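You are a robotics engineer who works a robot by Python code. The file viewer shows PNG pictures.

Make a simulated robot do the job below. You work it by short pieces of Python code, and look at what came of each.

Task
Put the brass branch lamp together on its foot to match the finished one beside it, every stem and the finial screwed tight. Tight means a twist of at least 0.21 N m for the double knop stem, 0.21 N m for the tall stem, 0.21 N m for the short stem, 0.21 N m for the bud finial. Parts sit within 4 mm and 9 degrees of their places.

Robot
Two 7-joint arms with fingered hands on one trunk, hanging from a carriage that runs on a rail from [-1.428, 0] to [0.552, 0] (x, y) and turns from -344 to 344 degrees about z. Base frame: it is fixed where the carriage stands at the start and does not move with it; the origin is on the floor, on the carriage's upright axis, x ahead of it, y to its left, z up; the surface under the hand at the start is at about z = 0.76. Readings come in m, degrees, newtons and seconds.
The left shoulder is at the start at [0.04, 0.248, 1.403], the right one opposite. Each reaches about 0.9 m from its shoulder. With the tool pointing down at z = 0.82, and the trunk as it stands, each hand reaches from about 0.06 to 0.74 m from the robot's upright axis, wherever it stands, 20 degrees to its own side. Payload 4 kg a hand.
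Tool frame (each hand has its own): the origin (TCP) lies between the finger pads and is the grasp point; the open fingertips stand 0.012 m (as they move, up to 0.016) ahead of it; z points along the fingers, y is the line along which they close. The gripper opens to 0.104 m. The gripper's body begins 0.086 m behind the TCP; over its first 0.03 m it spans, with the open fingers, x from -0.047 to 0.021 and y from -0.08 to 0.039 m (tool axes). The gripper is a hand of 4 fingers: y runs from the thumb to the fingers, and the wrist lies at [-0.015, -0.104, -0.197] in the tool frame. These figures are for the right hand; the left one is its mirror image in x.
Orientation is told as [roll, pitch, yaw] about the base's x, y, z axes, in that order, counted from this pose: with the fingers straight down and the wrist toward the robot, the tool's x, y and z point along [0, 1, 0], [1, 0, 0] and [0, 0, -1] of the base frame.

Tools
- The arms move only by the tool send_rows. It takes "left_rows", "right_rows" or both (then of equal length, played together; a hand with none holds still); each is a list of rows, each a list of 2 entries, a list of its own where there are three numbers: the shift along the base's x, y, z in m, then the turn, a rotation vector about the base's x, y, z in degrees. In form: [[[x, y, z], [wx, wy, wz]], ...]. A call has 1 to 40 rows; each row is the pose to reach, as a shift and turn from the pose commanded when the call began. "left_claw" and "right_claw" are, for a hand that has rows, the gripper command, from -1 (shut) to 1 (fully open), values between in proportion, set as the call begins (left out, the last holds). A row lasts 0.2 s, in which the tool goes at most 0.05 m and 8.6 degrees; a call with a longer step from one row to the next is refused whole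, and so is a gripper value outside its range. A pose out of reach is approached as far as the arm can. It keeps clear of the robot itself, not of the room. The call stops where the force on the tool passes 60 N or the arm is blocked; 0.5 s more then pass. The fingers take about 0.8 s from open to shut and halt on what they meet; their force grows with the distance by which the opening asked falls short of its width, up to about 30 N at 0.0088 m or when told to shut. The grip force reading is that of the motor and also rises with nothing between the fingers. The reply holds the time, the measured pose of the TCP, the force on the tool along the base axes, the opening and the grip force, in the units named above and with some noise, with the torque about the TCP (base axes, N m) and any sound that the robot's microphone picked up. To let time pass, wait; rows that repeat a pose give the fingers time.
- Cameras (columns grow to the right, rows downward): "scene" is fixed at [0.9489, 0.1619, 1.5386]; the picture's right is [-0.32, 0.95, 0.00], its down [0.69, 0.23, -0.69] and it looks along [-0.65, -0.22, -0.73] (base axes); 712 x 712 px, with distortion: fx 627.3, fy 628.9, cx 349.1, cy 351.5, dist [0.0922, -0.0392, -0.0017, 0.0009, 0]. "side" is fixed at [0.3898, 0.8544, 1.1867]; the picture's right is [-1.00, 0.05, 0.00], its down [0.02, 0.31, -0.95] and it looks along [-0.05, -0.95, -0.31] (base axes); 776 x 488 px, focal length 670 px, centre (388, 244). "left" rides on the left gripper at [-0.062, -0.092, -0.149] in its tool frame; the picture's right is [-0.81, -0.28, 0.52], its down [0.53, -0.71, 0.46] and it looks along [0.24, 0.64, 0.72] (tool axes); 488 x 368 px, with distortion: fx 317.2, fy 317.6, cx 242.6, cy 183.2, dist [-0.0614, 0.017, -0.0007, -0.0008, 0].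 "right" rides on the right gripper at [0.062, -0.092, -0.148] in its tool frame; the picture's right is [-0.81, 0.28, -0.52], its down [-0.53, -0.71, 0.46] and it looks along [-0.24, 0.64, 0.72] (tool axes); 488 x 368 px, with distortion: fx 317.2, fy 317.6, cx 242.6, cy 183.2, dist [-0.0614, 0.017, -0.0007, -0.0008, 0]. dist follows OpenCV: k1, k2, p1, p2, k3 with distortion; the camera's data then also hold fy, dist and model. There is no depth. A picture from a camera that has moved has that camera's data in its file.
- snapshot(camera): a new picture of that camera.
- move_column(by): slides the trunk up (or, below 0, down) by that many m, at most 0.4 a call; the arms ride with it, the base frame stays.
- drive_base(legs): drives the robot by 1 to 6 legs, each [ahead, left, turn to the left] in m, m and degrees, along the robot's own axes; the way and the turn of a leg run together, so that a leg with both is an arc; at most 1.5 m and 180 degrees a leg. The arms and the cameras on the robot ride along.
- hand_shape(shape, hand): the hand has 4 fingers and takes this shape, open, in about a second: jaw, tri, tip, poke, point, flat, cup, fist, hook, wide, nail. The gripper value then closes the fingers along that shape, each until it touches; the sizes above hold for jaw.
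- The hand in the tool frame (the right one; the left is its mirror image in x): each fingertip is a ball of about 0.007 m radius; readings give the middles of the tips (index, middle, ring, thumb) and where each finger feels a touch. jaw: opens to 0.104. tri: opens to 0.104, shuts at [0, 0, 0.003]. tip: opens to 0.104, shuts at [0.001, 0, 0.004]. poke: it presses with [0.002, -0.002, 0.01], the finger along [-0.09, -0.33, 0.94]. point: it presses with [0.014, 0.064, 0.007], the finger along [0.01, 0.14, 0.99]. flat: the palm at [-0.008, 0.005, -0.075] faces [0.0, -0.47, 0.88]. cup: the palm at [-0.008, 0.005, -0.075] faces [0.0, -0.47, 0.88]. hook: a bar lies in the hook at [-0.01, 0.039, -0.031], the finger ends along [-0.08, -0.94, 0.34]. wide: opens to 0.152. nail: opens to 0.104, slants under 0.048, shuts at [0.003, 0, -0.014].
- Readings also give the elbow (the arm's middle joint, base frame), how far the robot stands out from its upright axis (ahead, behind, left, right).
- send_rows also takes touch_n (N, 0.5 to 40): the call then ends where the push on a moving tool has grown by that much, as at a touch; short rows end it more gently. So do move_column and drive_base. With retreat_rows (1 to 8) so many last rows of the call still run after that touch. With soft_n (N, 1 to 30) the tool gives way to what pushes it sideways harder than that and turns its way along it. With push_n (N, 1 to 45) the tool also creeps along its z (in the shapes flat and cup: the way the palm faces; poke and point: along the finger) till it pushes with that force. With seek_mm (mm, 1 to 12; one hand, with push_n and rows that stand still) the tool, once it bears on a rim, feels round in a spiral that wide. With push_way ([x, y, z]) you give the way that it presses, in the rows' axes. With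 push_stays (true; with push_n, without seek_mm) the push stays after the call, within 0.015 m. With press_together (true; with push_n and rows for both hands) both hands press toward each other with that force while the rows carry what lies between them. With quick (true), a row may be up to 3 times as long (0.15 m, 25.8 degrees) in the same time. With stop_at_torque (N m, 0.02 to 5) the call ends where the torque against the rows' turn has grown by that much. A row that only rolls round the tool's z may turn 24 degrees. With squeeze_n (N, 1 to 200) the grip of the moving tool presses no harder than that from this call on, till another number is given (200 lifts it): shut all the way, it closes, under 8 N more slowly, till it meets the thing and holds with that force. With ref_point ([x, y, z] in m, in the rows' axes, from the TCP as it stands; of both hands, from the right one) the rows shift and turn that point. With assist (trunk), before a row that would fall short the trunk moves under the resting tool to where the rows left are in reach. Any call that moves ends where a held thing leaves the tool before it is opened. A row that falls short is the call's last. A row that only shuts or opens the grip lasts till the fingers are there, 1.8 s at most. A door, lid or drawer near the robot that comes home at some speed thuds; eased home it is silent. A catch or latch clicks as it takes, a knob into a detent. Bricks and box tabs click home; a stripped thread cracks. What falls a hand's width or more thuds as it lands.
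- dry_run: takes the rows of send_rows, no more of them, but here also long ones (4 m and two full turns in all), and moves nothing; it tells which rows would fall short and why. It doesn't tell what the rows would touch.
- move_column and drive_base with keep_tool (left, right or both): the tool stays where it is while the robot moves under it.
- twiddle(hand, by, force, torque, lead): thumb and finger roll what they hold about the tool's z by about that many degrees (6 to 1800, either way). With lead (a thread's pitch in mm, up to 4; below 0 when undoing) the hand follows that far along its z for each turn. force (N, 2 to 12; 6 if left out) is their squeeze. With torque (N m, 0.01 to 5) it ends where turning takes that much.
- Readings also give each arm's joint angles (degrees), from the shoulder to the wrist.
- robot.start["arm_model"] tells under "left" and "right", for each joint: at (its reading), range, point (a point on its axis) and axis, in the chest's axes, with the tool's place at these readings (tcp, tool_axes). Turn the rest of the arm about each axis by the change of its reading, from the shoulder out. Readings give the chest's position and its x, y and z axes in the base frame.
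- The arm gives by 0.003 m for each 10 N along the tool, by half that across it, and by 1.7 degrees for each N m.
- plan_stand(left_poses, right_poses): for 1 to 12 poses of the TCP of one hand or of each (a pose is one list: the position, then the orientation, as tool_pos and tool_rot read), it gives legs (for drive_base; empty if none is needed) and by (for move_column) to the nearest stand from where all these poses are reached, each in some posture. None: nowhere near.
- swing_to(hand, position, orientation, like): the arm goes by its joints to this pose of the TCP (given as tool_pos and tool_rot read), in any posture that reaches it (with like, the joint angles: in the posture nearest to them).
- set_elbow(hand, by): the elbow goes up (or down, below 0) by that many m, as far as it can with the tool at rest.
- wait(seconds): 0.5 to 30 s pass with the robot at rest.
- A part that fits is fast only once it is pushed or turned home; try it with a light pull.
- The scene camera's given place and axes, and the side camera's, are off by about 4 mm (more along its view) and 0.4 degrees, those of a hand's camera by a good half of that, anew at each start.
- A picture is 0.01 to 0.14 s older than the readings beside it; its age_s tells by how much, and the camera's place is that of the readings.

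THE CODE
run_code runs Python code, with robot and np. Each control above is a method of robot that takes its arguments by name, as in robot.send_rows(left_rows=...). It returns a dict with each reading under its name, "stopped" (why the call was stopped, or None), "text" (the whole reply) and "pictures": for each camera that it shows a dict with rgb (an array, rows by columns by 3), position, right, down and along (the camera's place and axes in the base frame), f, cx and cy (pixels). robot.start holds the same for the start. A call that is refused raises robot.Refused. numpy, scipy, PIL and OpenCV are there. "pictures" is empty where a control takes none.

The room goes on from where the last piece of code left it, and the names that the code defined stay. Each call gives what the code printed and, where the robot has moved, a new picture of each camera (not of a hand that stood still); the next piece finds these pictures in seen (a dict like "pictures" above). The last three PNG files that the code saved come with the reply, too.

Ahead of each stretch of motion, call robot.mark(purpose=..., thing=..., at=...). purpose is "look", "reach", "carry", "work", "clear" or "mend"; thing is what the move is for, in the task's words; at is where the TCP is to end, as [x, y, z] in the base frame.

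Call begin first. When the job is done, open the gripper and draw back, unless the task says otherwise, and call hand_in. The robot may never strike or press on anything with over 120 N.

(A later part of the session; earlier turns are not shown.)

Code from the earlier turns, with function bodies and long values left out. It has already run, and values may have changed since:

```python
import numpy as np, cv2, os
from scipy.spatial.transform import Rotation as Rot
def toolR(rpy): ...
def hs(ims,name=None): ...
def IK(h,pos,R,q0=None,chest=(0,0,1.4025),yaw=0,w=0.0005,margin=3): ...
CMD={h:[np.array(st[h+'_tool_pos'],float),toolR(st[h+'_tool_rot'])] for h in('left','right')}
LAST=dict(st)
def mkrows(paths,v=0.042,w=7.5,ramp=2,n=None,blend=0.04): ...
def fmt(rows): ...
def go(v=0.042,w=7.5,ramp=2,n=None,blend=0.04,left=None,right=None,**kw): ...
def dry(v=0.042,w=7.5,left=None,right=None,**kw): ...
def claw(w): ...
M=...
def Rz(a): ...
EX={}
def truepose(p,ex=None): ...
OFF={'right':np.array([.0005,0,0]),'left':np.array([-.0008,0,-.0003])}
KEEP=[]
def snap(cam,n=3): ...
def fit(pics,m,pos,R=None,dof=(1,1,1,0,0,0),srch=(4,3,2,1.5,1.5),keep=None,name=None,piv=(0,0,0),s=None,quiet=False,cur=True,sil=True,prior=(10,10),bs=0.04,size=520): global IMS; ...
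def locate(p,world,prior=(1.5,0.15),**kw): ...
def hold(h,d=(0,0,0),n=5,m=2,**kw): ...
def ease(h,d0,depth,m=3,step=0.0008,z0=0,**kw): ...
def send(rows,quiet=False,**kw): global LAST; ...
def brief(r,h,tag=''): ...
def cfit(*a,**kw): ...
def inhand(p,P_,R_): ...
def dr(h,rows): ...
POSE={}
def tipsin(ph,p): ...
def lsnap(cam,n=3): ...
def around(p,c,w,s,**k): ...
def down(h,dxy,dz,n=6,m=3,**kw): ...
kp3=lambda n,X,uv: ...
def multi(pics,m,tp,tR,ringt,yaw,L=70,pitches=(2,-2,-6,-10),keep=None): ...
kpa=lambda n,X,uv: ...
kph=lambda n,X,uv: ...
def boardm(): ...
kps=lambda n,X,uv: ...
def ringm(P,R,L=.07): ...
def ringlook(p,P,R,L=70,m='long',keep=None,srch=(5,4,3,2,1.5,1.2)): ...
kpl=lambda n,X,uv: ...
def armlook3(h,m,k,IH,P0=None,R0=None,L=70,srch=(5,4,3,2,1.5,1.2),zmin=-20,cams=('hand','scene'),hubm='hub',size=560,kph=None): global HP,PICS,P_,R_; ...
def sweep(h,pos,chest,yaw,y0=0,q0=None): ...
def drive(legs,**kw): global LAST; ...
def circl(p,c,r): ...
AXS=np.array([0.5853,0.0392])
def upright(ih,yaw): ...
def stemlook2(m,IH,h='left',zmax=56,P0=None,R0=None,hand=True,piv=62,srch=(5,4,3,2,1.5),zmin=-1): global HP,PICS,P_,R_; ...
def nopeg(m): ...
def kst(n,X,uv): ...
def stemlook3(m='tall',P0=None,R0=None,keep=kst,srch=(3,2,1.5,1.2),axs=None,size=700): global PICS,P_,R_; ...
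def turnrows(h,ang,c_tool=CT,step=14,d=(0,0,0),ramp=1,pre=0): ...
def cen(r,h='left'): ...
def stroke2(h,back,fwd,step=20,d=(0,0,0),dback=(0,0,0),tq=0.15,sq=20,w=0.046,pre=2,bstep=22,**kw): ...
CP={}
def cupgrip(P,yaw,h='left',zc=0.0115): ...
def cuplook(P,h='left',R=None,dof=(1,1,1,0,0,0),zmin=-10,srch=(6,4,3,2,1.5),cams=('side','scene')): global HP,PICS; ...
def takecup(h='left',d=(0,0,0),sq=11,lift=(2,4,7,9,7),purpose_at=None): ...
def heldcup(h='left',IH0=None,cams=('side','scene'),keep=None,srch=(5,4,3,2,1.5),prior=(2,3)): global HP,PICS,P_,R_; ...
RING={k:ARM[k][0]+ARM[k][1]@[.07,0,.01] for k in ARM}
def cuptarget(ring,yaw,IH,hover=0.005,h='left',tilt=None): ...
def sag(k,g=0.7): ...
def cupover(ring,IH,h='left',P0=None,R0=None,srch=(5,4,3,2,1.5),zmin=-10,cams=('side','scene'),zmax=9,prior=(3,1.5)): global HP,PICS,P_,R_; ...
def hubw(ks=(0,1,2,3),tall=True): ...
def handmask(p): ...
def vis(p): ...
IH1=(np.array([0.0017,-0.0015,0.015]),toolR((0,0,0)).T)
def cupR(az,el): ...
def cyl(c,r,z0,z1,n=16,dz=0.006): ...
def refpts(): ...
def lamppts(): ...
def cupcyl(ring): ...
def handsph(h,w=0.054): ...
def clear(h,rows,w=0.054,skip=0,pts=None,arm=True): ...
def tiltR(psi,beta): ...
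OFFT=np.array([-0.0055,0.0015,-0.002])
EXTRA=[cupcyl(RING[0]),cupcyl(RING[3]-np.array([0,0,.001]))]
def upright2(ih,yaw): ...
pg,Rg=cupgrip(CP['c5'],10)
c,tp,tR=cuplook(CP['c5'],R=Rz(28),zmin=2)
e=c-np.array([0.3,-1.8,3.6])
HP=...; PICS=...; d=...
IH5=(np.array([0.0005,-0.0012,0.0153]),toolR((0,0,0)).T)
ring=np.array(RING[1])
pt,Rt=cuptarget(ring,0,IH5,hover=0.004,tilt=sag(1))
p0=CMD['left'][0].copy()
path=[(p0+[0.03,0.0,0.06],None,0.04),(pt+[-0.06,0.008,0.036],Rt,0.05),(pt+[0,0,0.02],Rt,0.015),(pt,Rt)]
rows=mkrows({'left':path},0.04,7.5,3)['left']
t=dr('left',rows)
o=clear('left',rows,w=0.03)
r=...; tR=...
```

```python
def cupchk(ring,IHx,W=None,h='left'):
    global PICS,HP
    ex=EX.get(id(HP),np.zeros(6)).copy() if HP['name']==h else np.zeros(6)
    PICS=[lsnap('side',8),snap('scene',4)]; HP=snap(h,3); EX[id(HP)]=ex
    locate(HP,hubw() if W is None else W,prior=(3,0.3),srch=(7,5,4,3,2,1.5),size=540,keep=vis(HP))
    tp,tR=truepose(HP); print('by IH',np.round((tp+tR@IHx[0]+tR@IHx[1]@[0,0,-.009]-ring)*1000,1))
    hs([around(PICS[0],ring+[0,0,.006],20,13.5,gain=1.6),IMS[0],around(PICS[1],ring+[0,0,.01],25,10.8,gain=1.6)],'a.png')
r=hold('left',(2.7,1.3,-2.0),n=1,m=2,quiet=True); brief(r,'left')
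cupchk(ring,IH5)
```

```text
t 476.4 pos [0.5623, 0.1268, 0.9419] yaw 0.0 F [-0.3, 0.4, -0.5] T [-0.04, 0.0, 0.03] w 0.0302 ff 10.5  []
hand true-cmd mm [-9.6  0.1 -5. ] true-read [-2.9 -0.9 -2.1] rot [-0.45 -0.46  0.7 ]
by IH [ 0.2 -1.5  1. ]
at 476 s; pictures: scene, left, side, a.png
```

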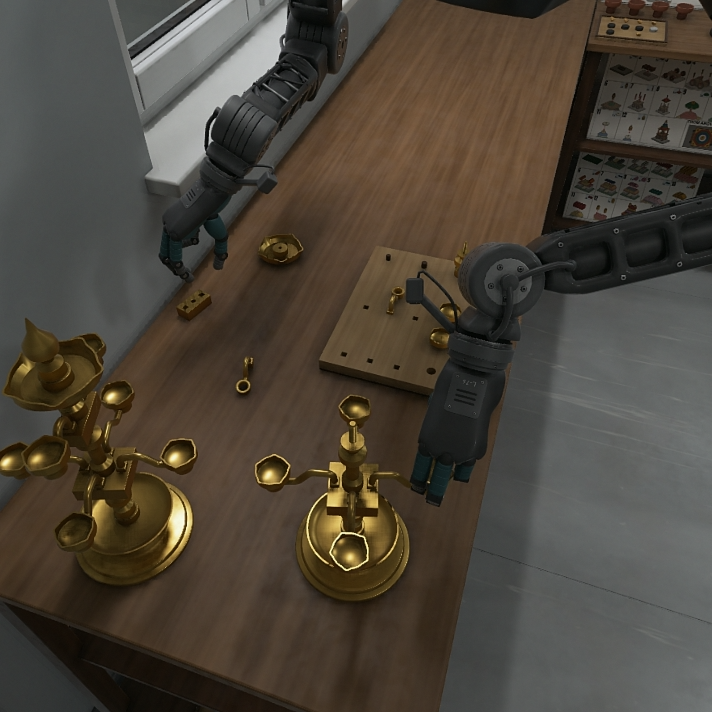

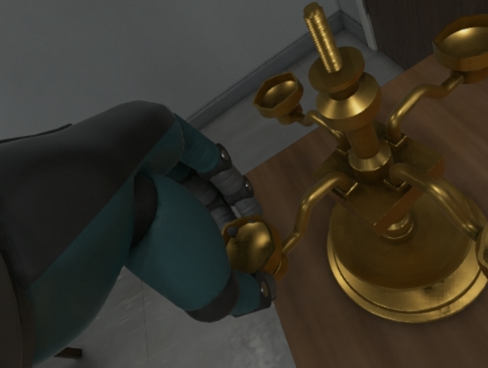

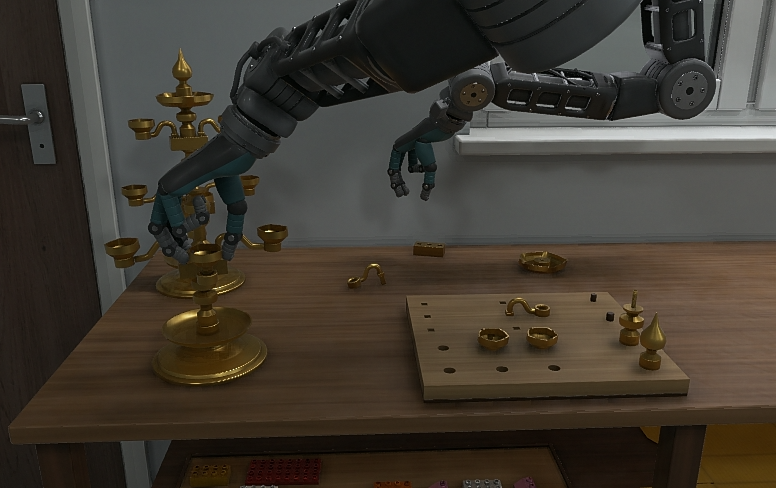

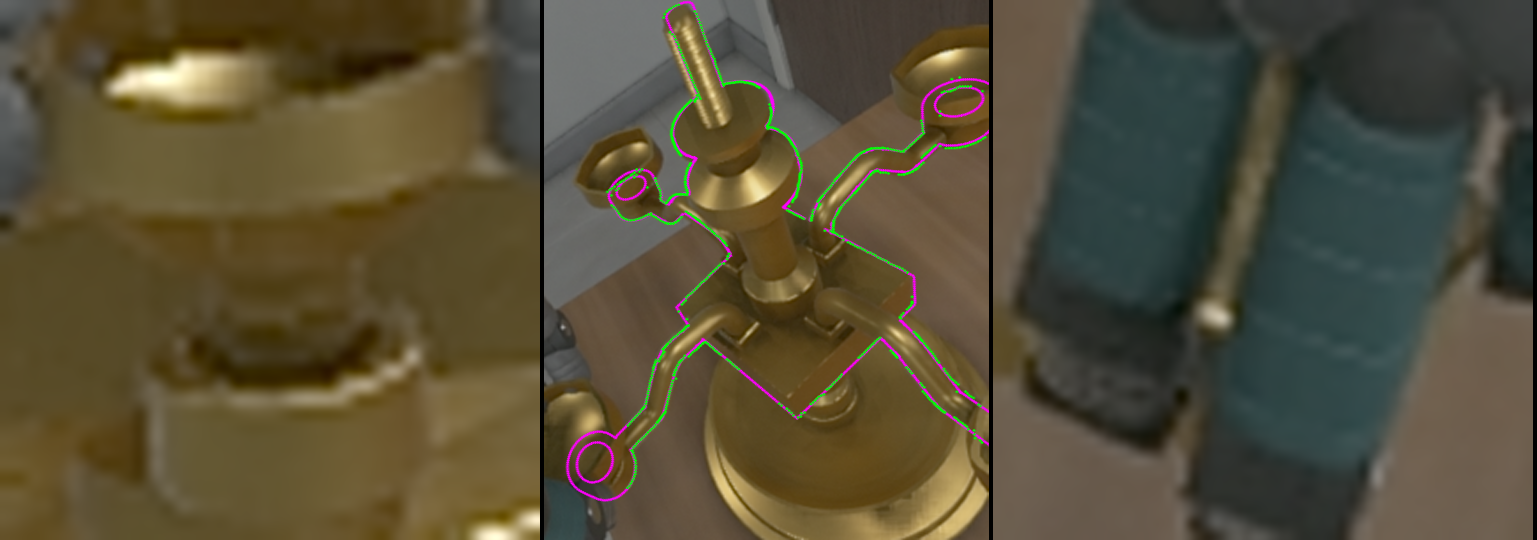

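```python
z0=CMD['left'][0][2]
r=ease('left',(0,0.4),11.0,m=1,step=0.0017,z0=0.7,touch_n=3)
print('went down',round((z0-CMD['left'][0][2])*1000,1)); cupchk(ring,IH5)
```

```text
t 478.3 stopped: None
  left pos [0.5632, 0.1288, 0.9311] rot [-1.4, -0.7, 0.1] d(mm) [-5.8  2.6 -2. ] F [-0.3, 1.0, 1.3] T [-0.02, -0.04, 0.01] w 0.0303 ff 10.9
    q [2.7, 58.4, -34.5, 113.2, 11.1, -63.2, 75.9] elbow [0.2794, 0.4384, 1.2174] tips [[-0.0082, 0.0208, 0.0042], [0.009, 0.021, 0.0038], [0.0267, -0.004, -0.0663], [-0.0012, -0.0244, 0.0024]]
  | left_touch: [[-0.0052, 0.0174, 0.0042], [0.0082, 0.0163, 0.0046], -, [-0.0007, -0.0202, 0.0031]]
went down 11.7
hand true-cmd mm [-8.4  0.1 -4.4] true-read [-2.7 -2.5 -2.4] rot [-0.56 -0.4   1.04]
by IH [  1.4  -1.1 -10.1]
at 480 s; pictures: scene, left, side, a.png
```

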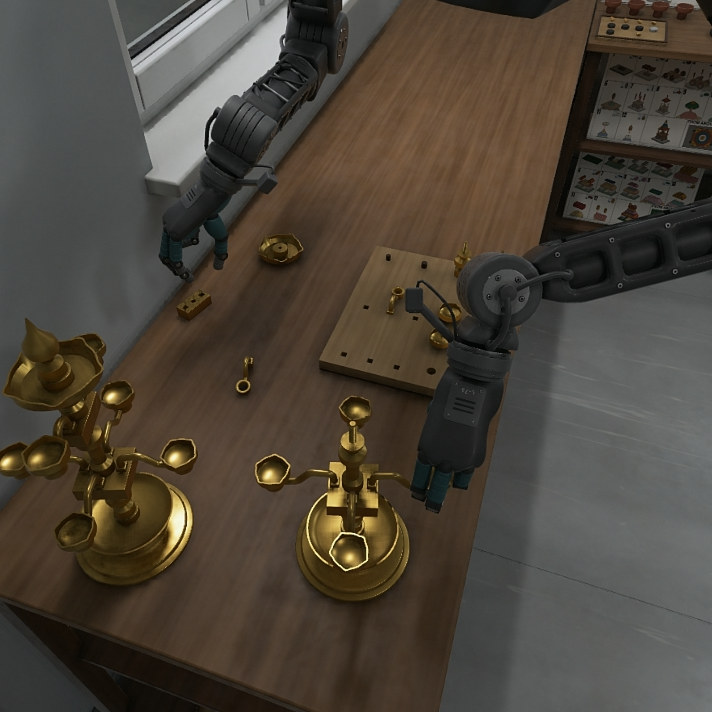

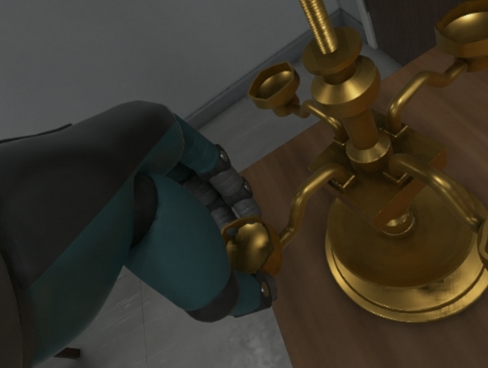

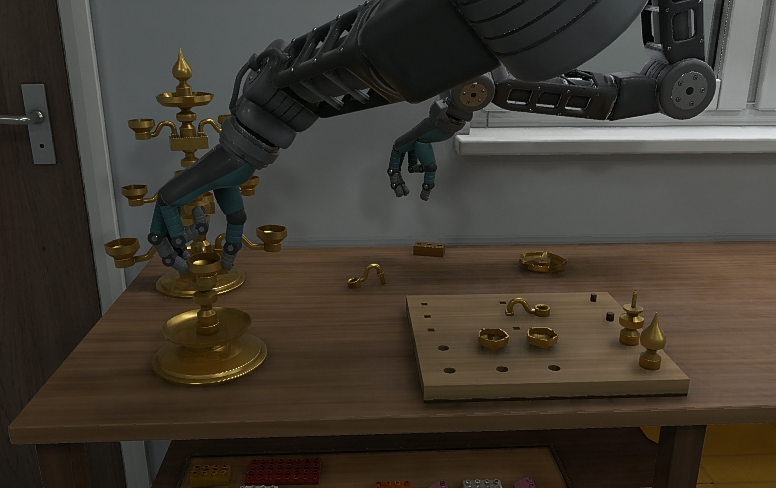

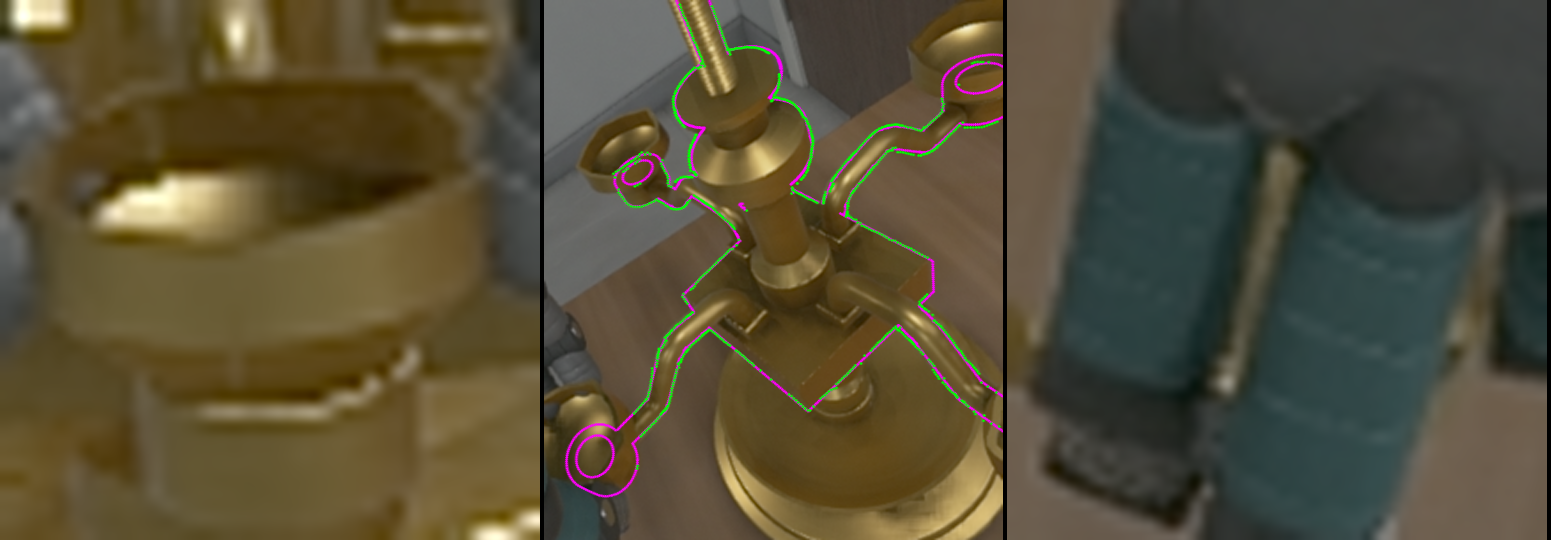

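```python
EXTRA.append(cupcyl(RING[1]))
S=snap('scene',8); D=snap('side',8); HR=snap('right',4)
for q in M['bar']['prims']: print((q.min(0)*1000).round(1),(q.max(0)*1000).round(1))
print(len(M['bar']['curves']))
Pb,Rb=fit([S,D],'bar',[0.25,-0.385,0.7625],Rz(22),dof=(1,1,1,0,0,1),srch=(5,4,3,2,1.5,1.2),size=600,prior=(5,8))
hs(IMS+[around(HR,Pb,70,4.3,gain=1.6)],'a.png')
hs([around(S,Pb+[0,0,.01],26,12,gain=1.6),around(D,Pb+[0,0,.01],26,12,gain=1.6)],'b.png');
```

```text
[-29. -13.   0.] [29. 13. 18.]
4
fit pos [ 0.2484 -0.3835  0.7594] rpy [0. 0. 6.] n [89, 98] bias [0.05 0.04] med 0.31 sd [0.35 0.37 0.28 0.76]
at 485 s; pictures: a.png, b.png
```

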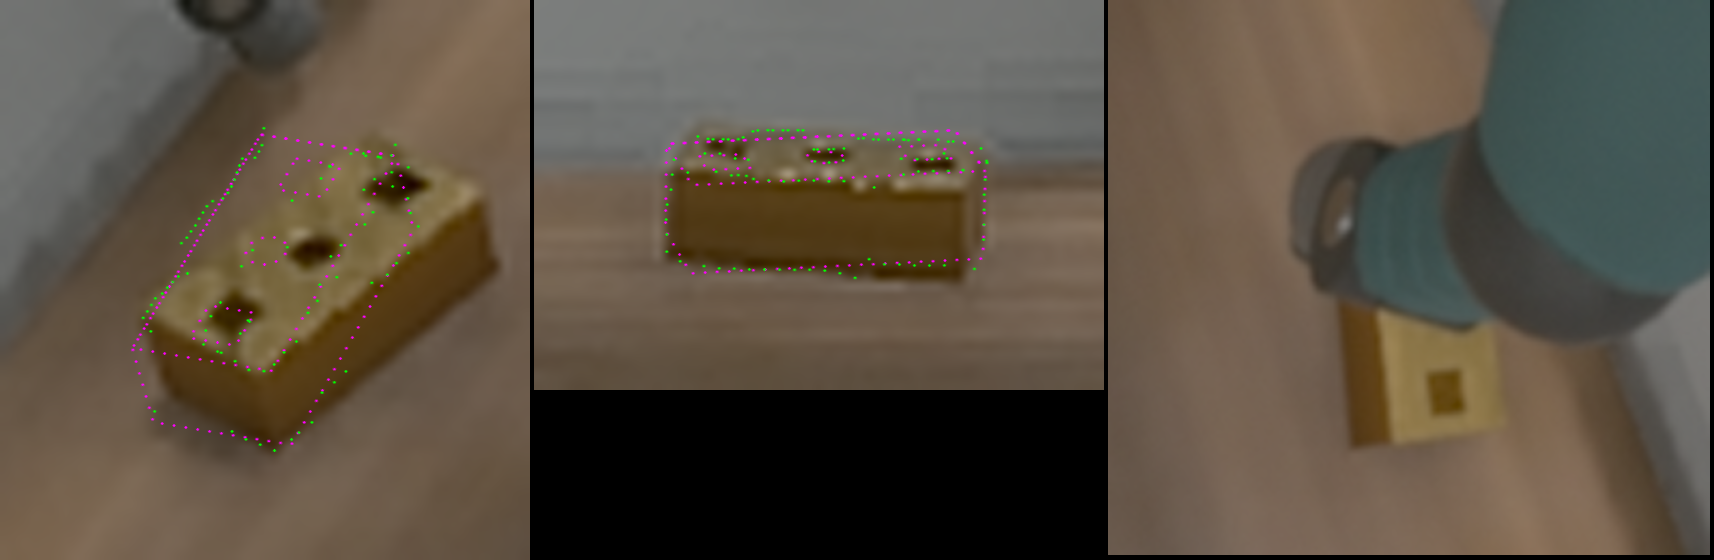

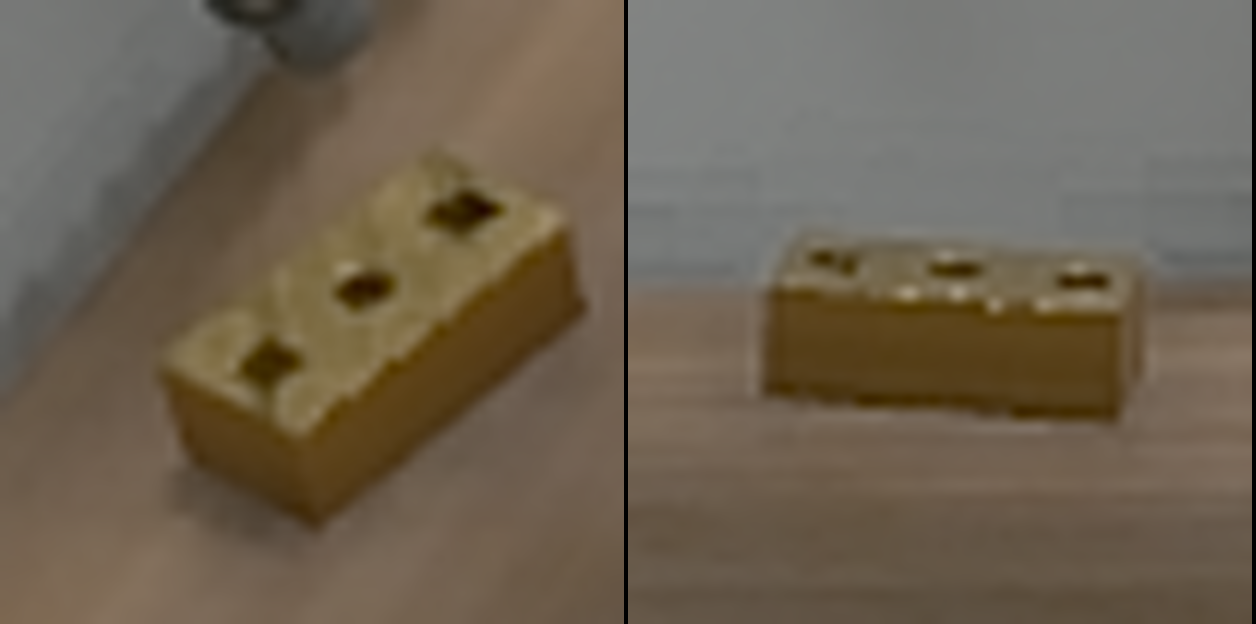

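```python
Pb,Rb=fit([S,D],'bar',[0.2484,-0.372,0.7610],Rz(-18),dof=(1,1,1,0,0,1),srch=(5,4,3,2,1.5,1.2),size=600,prior=(5,8))
hs(IMS,'a.png')
Ds=[p for p in KEEP if p['name']=='side']
Dq=Ds[-20]
cand=[p for p in KEEP if p['name']=='left'][-9:]
hs([around(D,[0.656,-0.241,1.06],70,6,gain=1.6),around(S,[0.656,-0.241,1.02],90,4.7,gain=1.6)],'b.png');
```

```text
fit pos [ 0.2491 -0.3725  0.7627] rpy [  0.    0.  -15.4] n [143, 115] bias [0.27 0.14] med 0.23 sd [0.23 0.3  0.22 0.64]
at 485 s; pictures: a.png, b.png
```

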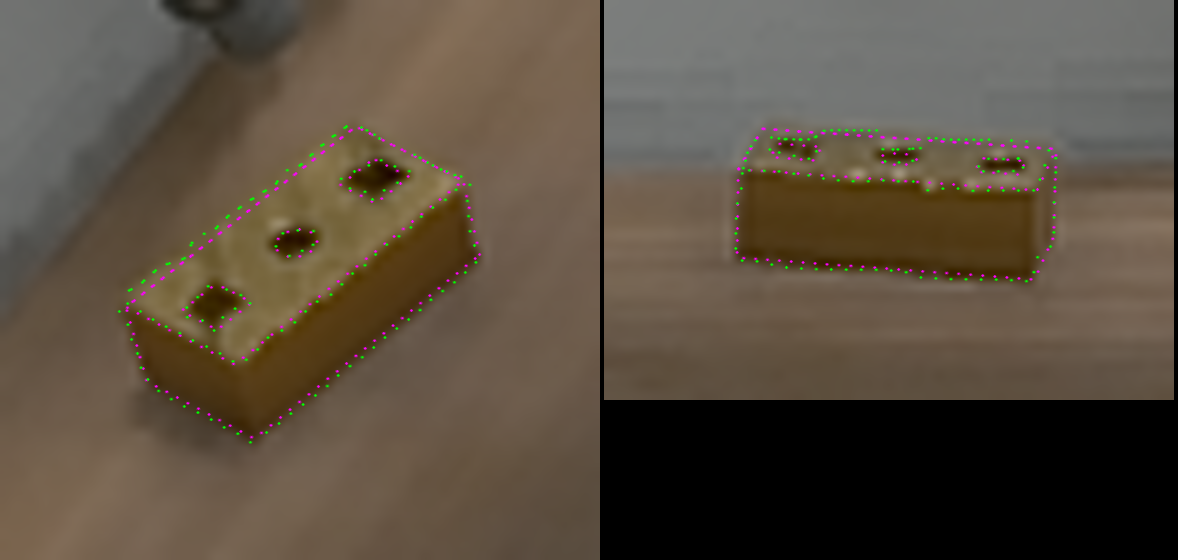

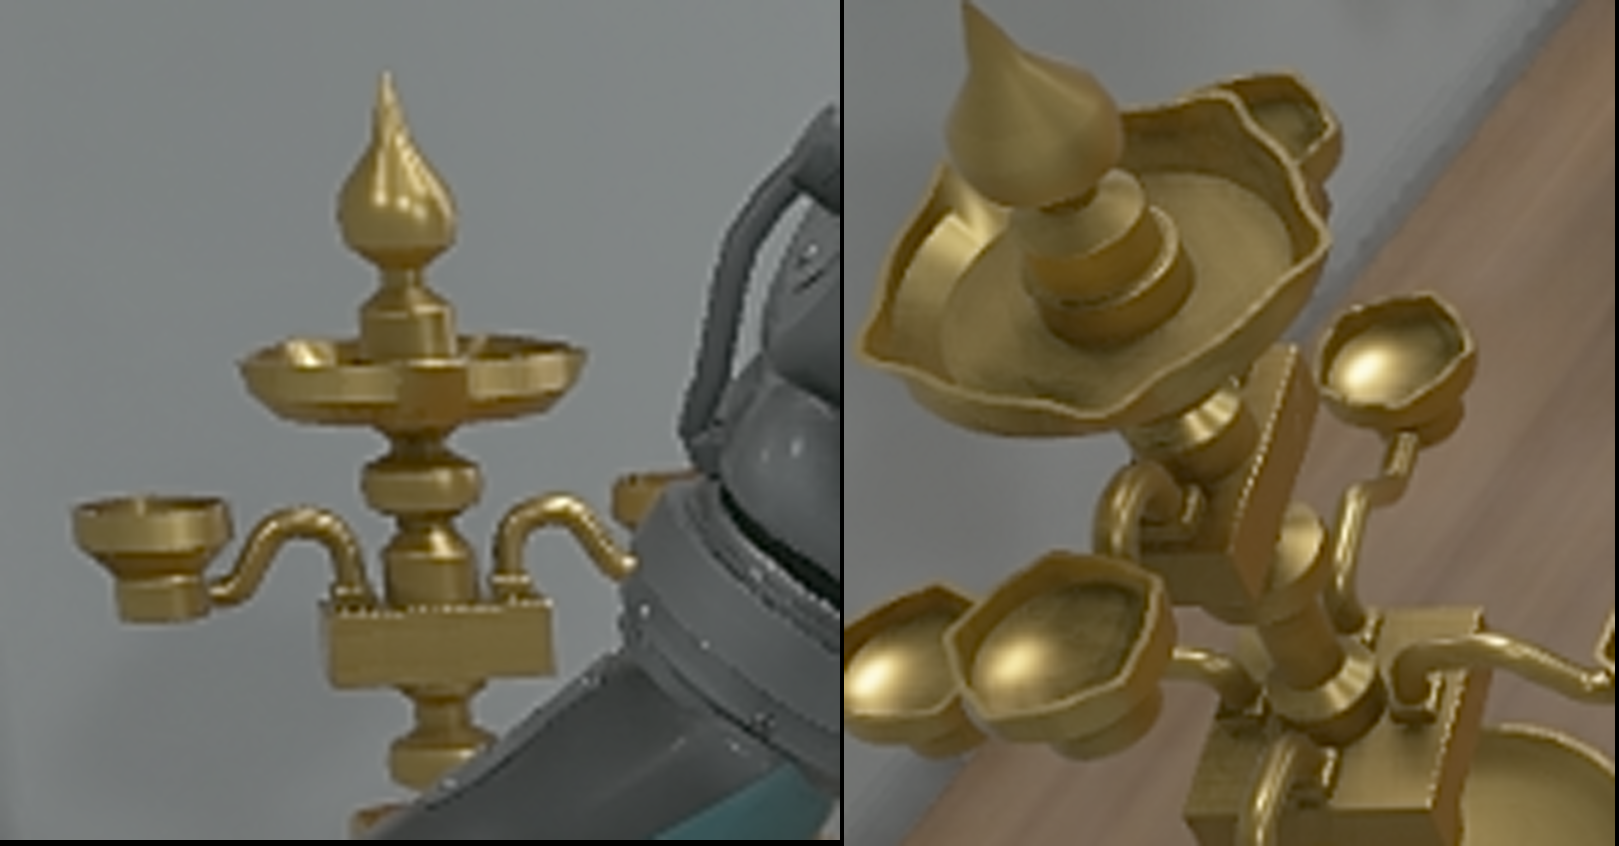

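```python
for h,psi,beta in(('left',-105.4,0),('right',-105.4,0),('right',-15.4,-15),('right',-15.4,15)):
    Rg=tiltR(psi,beta); p=Pb+[0,0,0.0155]-OFF[h]
    print(h,psi,beta,Rg[:,2].round(2)); dry(**{h:[(p+[0,0,.1],Rg),(p,Rg)]})
    q,e,er,J=IK(h,p,Rg,q0=LAST[h+'_joint angles'],chest=LAST['chest position'],yaw=-24.2); print('   q',q.round(),e,er,'elbow',J[3].round(3),'wrist',J[5].round(3))
for h,psi,beta in(('right',23,0),('right',23,15),('right',23,-15),('left',-67,0)):
    Rg=tiltR(psi,beta); p=np.r_[AXS,1.045]
    print(h,psi,beta); dry(**{h:[(p+[0,0,.015],Rg),(p-[0,0,.04],Rg)]})
```

```text
left -105.4 0 [ 0.  0. -1.]
19 rows: left hand would fall short: row 15, 16, 17, 18, 19 (row 15: the arm would meet the other arm; short by 0.018 m and 3.0 degrees; the last pose is in reach with the trunk moved by -0.25 m; with assist the robot looks for a place from which the rows are in reach)
   q [ 29. -20. -61.  33.  47. -35. -46.] 5.399363378848071e-06 0.0011930725758426259 elbow [0.226 0.021 1.151] wrist [ 0.298 -0.278  0.979]
right -105.4 0 [ 0.  0. -1.]
12 rows: every row is in reach
   q [ -8.  -3. -14.  86. -42. -84. 102.] 3.7995113753969277e-07 0.00018949871457790333 elbow [-0.072 -0.215  1.077] wrist [ 0.262 -0.268  0.975]
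right -15.4 -15 [-0.07 -0.25 -0.97]
9 rows: every row is in reach
   q [-14.  29. -32.  98. -20. -47.  39.] 1.821889661804382e-07 8.281848484892534e-05 elbow [-0.164 -0.354  1.111] wrist [ 0.158 -0.309  0.973]
right -15.4 15 [ 0.07  0.25 -0.97]
9 rows: every row is in reach
   q [ -5.  47. -42.  94.  20. -21.  43.] 6.292424727361524e-07 0.0005040865056980439 elbow [-0.157 -0.448  1.165] wrist [ 0.13  -0.408  0.965]
right 23 0
15 rows: every row is in reach
right 23 15
15 rows: every row is in reach
right 23 -15
15 rows: every row is in reach
left -67 0
12 rows: every row is in reach
at 491 s; pictures: scene, side
```

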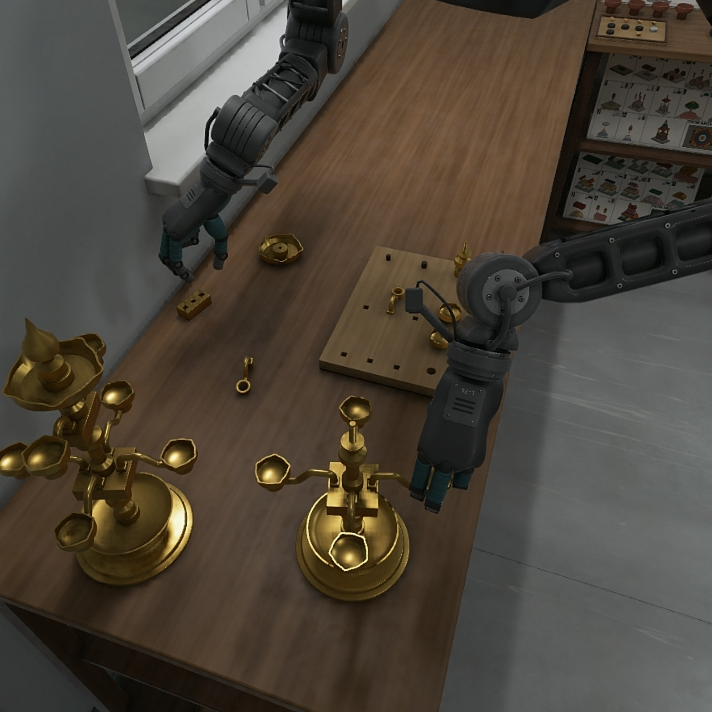

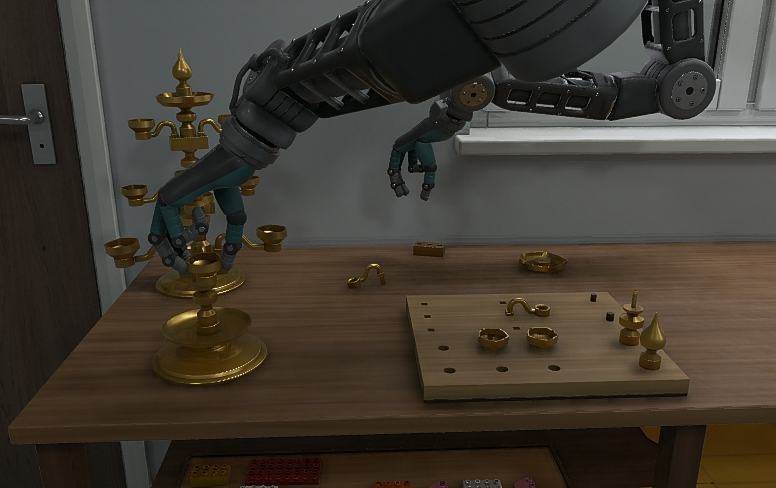

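```python
print(POSE['short'],POSE['fin'])
for q in M['short']['prims']: print(sorted(set(zip((q[:,2]*1000).round(1),(np.linalg.norm(q[:,:2],axis=1)*1000).round(1)))))
for q in M['fin']['prims']: print('fin',sorted(set(zip((q[:,2]*1000).round(1),(np.linalg.norm(q[:,:2],axis=1)*1000).round(1)))))
Pss=POSE['short'][0]
for psi in(30,0,-30,-60,-90,-150,-180):
    Rg=toolR((0,0,psi)); p=Pss+[0,0,0.034]-OFFT
    print(psi,end=' '); dry(left=[(np.array([0.3,0.12,1.0]),(0,0,psi/2)),(p+[0,0,.09],Rg),(p,Rg)])
    q,e,er,J=IK('left',p,Rg,q0=LAST['left_joint angles'],chest=LAST['chest position'],yaw=-24.2); print('   q',q.round(),round(e,4),round(er,1),'elbow',J[3].round(3),'wrist',J[5].round(3))
```

```text
(array([0.0295, 0.0646, 0.7842]), array([[1., 0., 0.],
       [0., 1., 0.],
       [0., 0., 1.]])) (array([0.0295, 0.1295, 0.7847]), array([[1., 0., 0.],
       [0., 1., 0.],
       [0., 0., 1.]]))
[(np.float64(0.0), np.float64(12.0)), (np.float64(13.0), np.float64(12.0))]
[(np.float64(13.0), np.float64(12.0)), (np.float64(19.0), np.float64(7.0))]
[(np.float64(19.0), np.float64(7.0)), (np.float64(23.5), np.float64(7.0))]
[(np.float64(23.5), np.float64(7.0)), (np.float64(27.5), np.float64(15.0))]
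[(np.float64(27.5), np.float64(15.0)), (np.float64(34.5), np.float64(15.0))]
[(np.float64(34.5), np.float64(15.0)), (np.float64(39.5), np.float64(7.0))]
[(np.float64(39.5), np.float64(7.0)), (np.float64(43.0), np.float64(7.0))]
[(np.float64(43.0), np.float64(7.0)), (np.float64(48.5), np.float64(12.7))]
[(np.float64(48.5), np.float64(12.7)), (np.float64(49.5), np.float64(12.7))]
[(np.float64(49.5), np.float64(2.5)), (np.float64(49.5), np.float64(12.7))]
[(np.float64(49.5), np.float64(2.5)), (np.float64(73.5), np.float64(2.5))]
fin [(np.float64(0.0), np.float64(12.0)), (np.float64(12.0), np.float64(12.0))]
fin [(np.float64(12.0), np.float64(12.0)), (np.float64(18.0), np.float64(6.0))]
fin [(np.float64(18.0), np.float64(6.0)), (np.float64(23.0), np.float64(6.0))]
fin [(np.float64(23.0), np.float64(6.0)), (np.float64(27.0), np.float64(11.5))]
fin [(np.float64(27.0), np.float64(11.5)), (np.float64(35.0), np.float64(14.5))]
fin [(np.float64(35.0), np.float64(14.5)), (np.float64(43.0), np.float64(13.0))]
fin [(np.float64(43.0), np.float64(13.0)), (np.float64(55.0), np.float64(5.0))]
fin [(np.float64(55.0), np.float64(5.0)), (np.float64(71.5), np.float64(0.3))]
30 18 rows: left hand would fall short: row 7, 8, 9, 10, 11 (row 7: joint 4 at its end (1 is at the shoulder); short by 0.03 m and 2.0 degrees; another posture of the arm reaches the last pose; with assist the robot looks for a place from which the rows are in reach)
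   q [ -31.   19.  -74.  102.  -52. -103.  134.] 0.0 0.0 elbow [0.029 0.347 1.127] wrist [-0.063  0.024  1.017]
0 18 rows: left hand would fall short: row 7, 8, 9, 10, 11, 12, 13, 14 (row 7: joint 4 at its end (1 is at the shoulder); short by 0.04 m and 0.0 degrees; another posture of the arm reaches the last pose; with assist the robot looks for a place from which the rows are in reach)
   q [-29.  28. -79. 106. -59. -90. 116.] 0.0 0.0 elbow [0.061 0.383 1.136] wrist [-0.069  0.078  1.017]
-30 18 rows: left hand would fall short: row 6, 7, 8, 9, 10, 11, 12, 13, 14, 15 (row 6: joint 4 at its end (1 is at the shoulder); short by 0.005 m and 0.0 degrees; another posture of the arm reaches the last pose; with assist the robot looks for a place from which the rows are in reach)
   q [-27.  38. -82. 111. -62. -72.  97.] 0.0 0.0 elbow [0.098 0.419 1.154] wrist [-0.048  0.128  1.017]
-60 18 rows: left hand would fall short: row 6, 7, 8, 9, 10, 11, 12, 13, 14, 15 (row 6: joint 4 at its end (1 is at the shoulder); short by 0.003 m and 0.0 degrees; another posture of the arm reaches the last pose; with assist the robot looks for a place from which the rows are in reach)
   q [-25.  46. -79. 116. -58. -51.  74.] 0.0 0.0 elbow [0.132 0.445 1.176] wrist [-0.004  0.161  1.017]
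-90 18 rows: left hand would fall short: row 7, 8, 9, 10, 11, 12, 13, 14, 15 (row 7: joint 4 at its end (1 is at the shoulder); short by 0.035 m and 6.0 degrees; another posture of the arm reaches the last pose; with assist the robot looks for a place from which the rows are in reach)
   q [-19.  51. -79. 119. -35. -34.  38.] 0.0 0.0 elbow [0.173 0.452 1.186] wrist [0.05  0.168 1.017]
-150 24 rows: left hand would fall short: row 11, 12, 13, 14, 15, 16, 17 (row 11: joint 4 at its end (1 is at the shoulder); short by 0.029 m and 7.0 degrees; another posture of the arm reaches the last pose; with assist the robot looks for a place from which the rows are in reach)
   q [  21.   46. -107.  119.   36.  -39.  -44.] 0.0 0.0 elbow [0.299 0.373 1.17 ] wrist [0.133 0.102 1.017]
-180 28 rows: every row is in reach
   q [-61. -20.  -1. 118.   7. -90. 169.] 0.0358 25.2 elbow [-0.137  0.212  1.226] wrist [0.132 0.14  1.009]
at 498 s; pictures: scene, side
```

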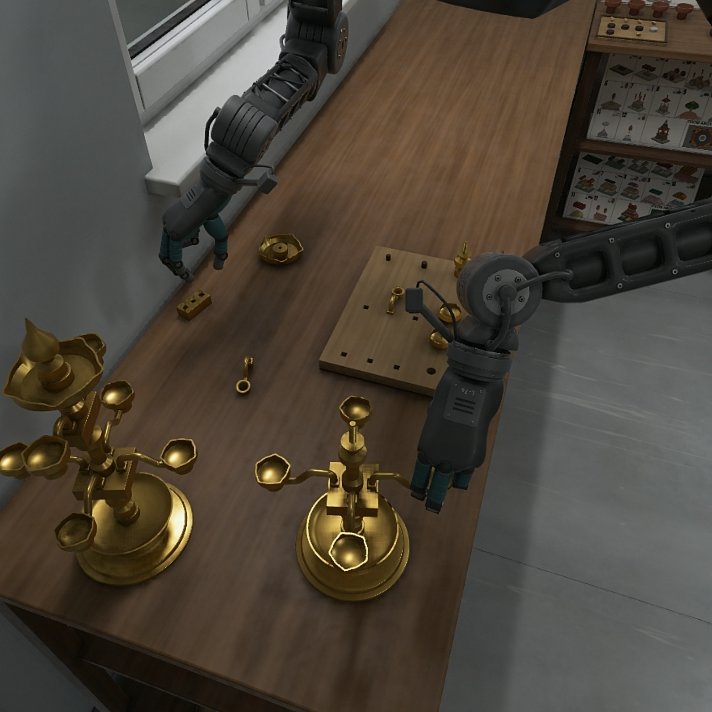

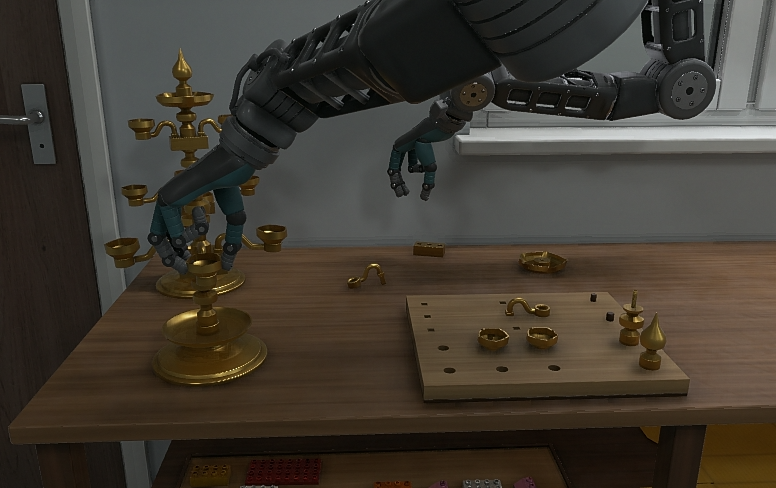

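```python
Rbg=tiltR(-15.4,-15); CB=Pb+[0,0,0.0115]
pbg=CB-Rbg@[0,-0.0005,0.0038]-OFF['right']
pR=[(pbg+[0.008,0.025,0.085],tiltR(-22,-11),0.04),(pbg+[0.002,0.008,0.034],Rbg)]
Rs=toolR((0,0,-15)); OFFS=np.array([-0.0055,0.003,-0.003]); psg=Pss+[0,0,0.031]-Rs@[0.0008,-0.002,0.0032]-OFFS
p0=CMD['left'][0].copy()
pL=[(p0+[0,0,0.034],None,0.015),(np.array([0.47,0.12,0.975]),(0,0,0),0.06),(np.array([0.30,0.07,0.905]),(0,0,-5),0.08),(psg+[0.03,-0.003,0.075],Rs,0.03),(psg+[0,0,0.05],Rs)]
rows=mkrows({'left':pL,'right':pR},0.044,7.5,2)
t=robot.dry_run(left_rows=fmt(rows['left']),right_rows=fmt(rows['right']))['text']; print(len(rows['left']),[l for l in t.split('\n') if 'fingertips' not in l])
print((p0+rows['left'][:,:3]).round(3))
o=clear('left',rows['left'])
q=np.array(LAST['right_joint angles'])
for r_ in rows['right'][::3]:
    q,e,er,J=IK('right',CMD['right'][0]+r_[:3],Rot.from_rotvec(np.radians(r_[3:])).as_matrix()@CMD['right'][1],q0=q,chest=LAST['chest position'],yaw=-24.2); print(J[3].round(3),J[5].round(3))
```

```text
16 ['every row is in reach']
[[0.569 0.126 0.947]
 [0.556 0.125 0.968]
 [0.515 0.123 0.971]
 [0.473 0.118 0.969]
 [0.434 0.109 0.959]
 [0.396 0.098 0.945]
 [0.359 0.087 0.929]
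 [0.32  0.078 0.917]
 [0.28  0.071 0.908]
 [0.238 0.067 0.903]
 [0.197 0.064 0.901]
 [0.155 0.062 0.9  ]
 [0.113 0.06  0.898]
 [0.072 0.058 0.893]
 [0.047 0.059 0.88 ]
 [0.037 0.06  0.871]]
lamp [  4  21  23  40  69  72  84 110 146 186 227 267 307 348 373 384] 
  by [19  8  8  8  0  4  4  4  4  4  4 12 12 12 12 12] 
 ref 245.0 wall 441.0 q [-32.  35. -81. 117. -64. -85. 101.]
[-0.151 -0.277  1.089] [ 0.201 -0.255  1.096]
[-0.159 -0.295  1.094] [ 0.193 -0.263  1.086]
[-0.166 -0.314  1.1  ] [ 0.183 -0.272  1.074]
[-0.172 -0.332  1.107] [ 0.174 -0.282  1.058]
[-0.174 -0.347  1.113] [ 0.165 -0.293  1.033]
[-0.172 -0.353  1.114] [ 0.16  -0.3    1.006]
at 502 s; pictures: scene, side
```

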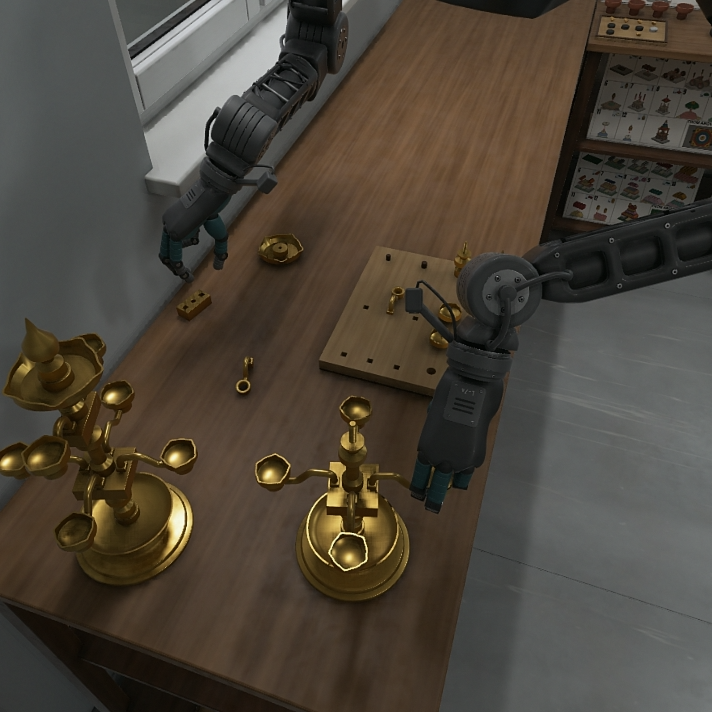

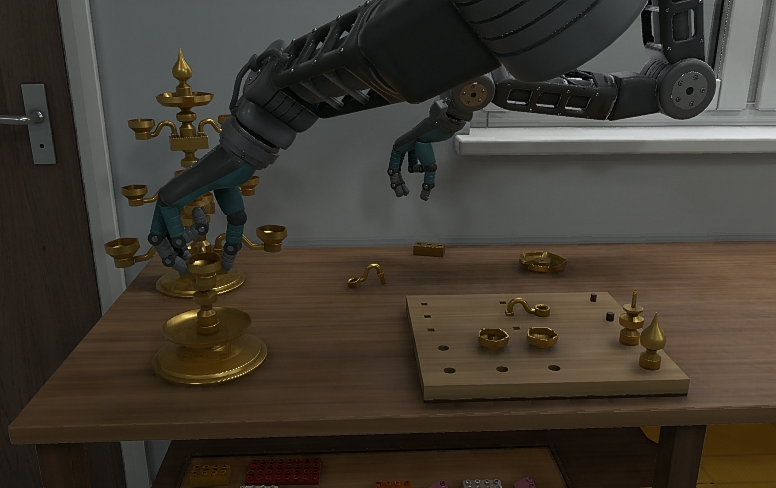

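```python
robot.mark(purpose='clear',thing='cup in the ring of the fourth arm',at=[0.562,0.127,0.968])
r=send({'left':np.array([[0,0,0,0,0,0],[0,0,0.003,0,0,0.]])},left_claw=claw(0.056),quiet=True); brief(r,'left'); print(r.get('left_touch'))
if r['left_width']>0.045 and not r['stopped'] and r.get('left_touch') is None:
    pL[0]=(p0+[0,0,0.04],None,0.015)
    robot.mark(purpose='reach',thing='bar hub (right hand) and short stem (left hand)',at=list(map(float,pbg)))
    r=go(v=0.044,left=pL,right=pR,right_claw=claw(0.078),left_claw=claw(0.052)); OFF['left']=OFFS.copy()
    HR=snap('right',3); S=snap('scene',4); D=snap('side',4)
    Pq,Rq=fit([HR],'bar',Pb,Rb,dof=(1,1,1,0,0,1),srch=(7,5,4,3,2,1.5),size=560,prior=(3,3),keep=vis(HR))
    tp,tR=truepose(HR); print('grip centre in tool',(tR.T@(Pq+[0,0,.0115]-tp)*1000).round(1),'long axis',(tR.T@Rq[:,0]).round(3))
    hs(IMS+[around(p,Pb+[0,0,.025],35,8,lines=tipsin(HR,p)) for p in(D,S)],'a.png')
```

```text
t 503.6 pos [0.5636, 0.1268, 0.9325] yaw 0.1 F [0.0, -0.2, 0.1] T [0.0, -0.02, 0.0] w 0.0563 ff 0.1  []
None
t 507.2 stopped: None
  left pos [0.0311, 0.0629, 0.8666] rot [0.3, -0.5, -15.0] d(mm) [-5.6  2.6 -4.8] F [-0.2, 0.4, -0.1] T [0.02, -0.01, 0.0] w 0.0523 ff 0.0
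    q [-32.0, 34.5, -81.1, 116.2, -64.5, -85.6, 101.8] elbow [0.0709, 0.4136, 1.1573] tips [[-0.0092, 0.0326, 0.0042], [0.008, 0.033, 0.0029], [0.0249, -0.0072, -0.0568], [-0.0002, -0.034, 0.0028]]
  right pos [0.2481, -0.3609, 0.8109] rot [-14.9, 0.4, -15.2] d(mm) [-3.3  2.5 -0.9] F [0.0, -0.8, -0.5] T [-0.01, 0.01, -0.01] w 0.0781 ff 0.1
    q [-15.8, 28.6, -30.0, 105.5, -18.2, -52.1, 35.3] elbow [-0.1723, -0.3475, 1.1148] tips [[0.009, 0.0456, 0.0037], [-0.0079, 0.046, 0.0046], [-0.0253, -0.0067, -0.0564], [0.0002, -0.0467, 0.0027]]
fit pos [ 0.2504 -0.3751  0.7626] rpy [  0.    0.  -16.5] n [151] bias [0.13] med 0.19 sd [0.22 0.57 0.85 0.22]
grip centre in tool [-1.3  1.9 39.4] long axis [-0.025  1.    -0.001]
at 507 s; pictures: scene, right, left, side, a.png
```

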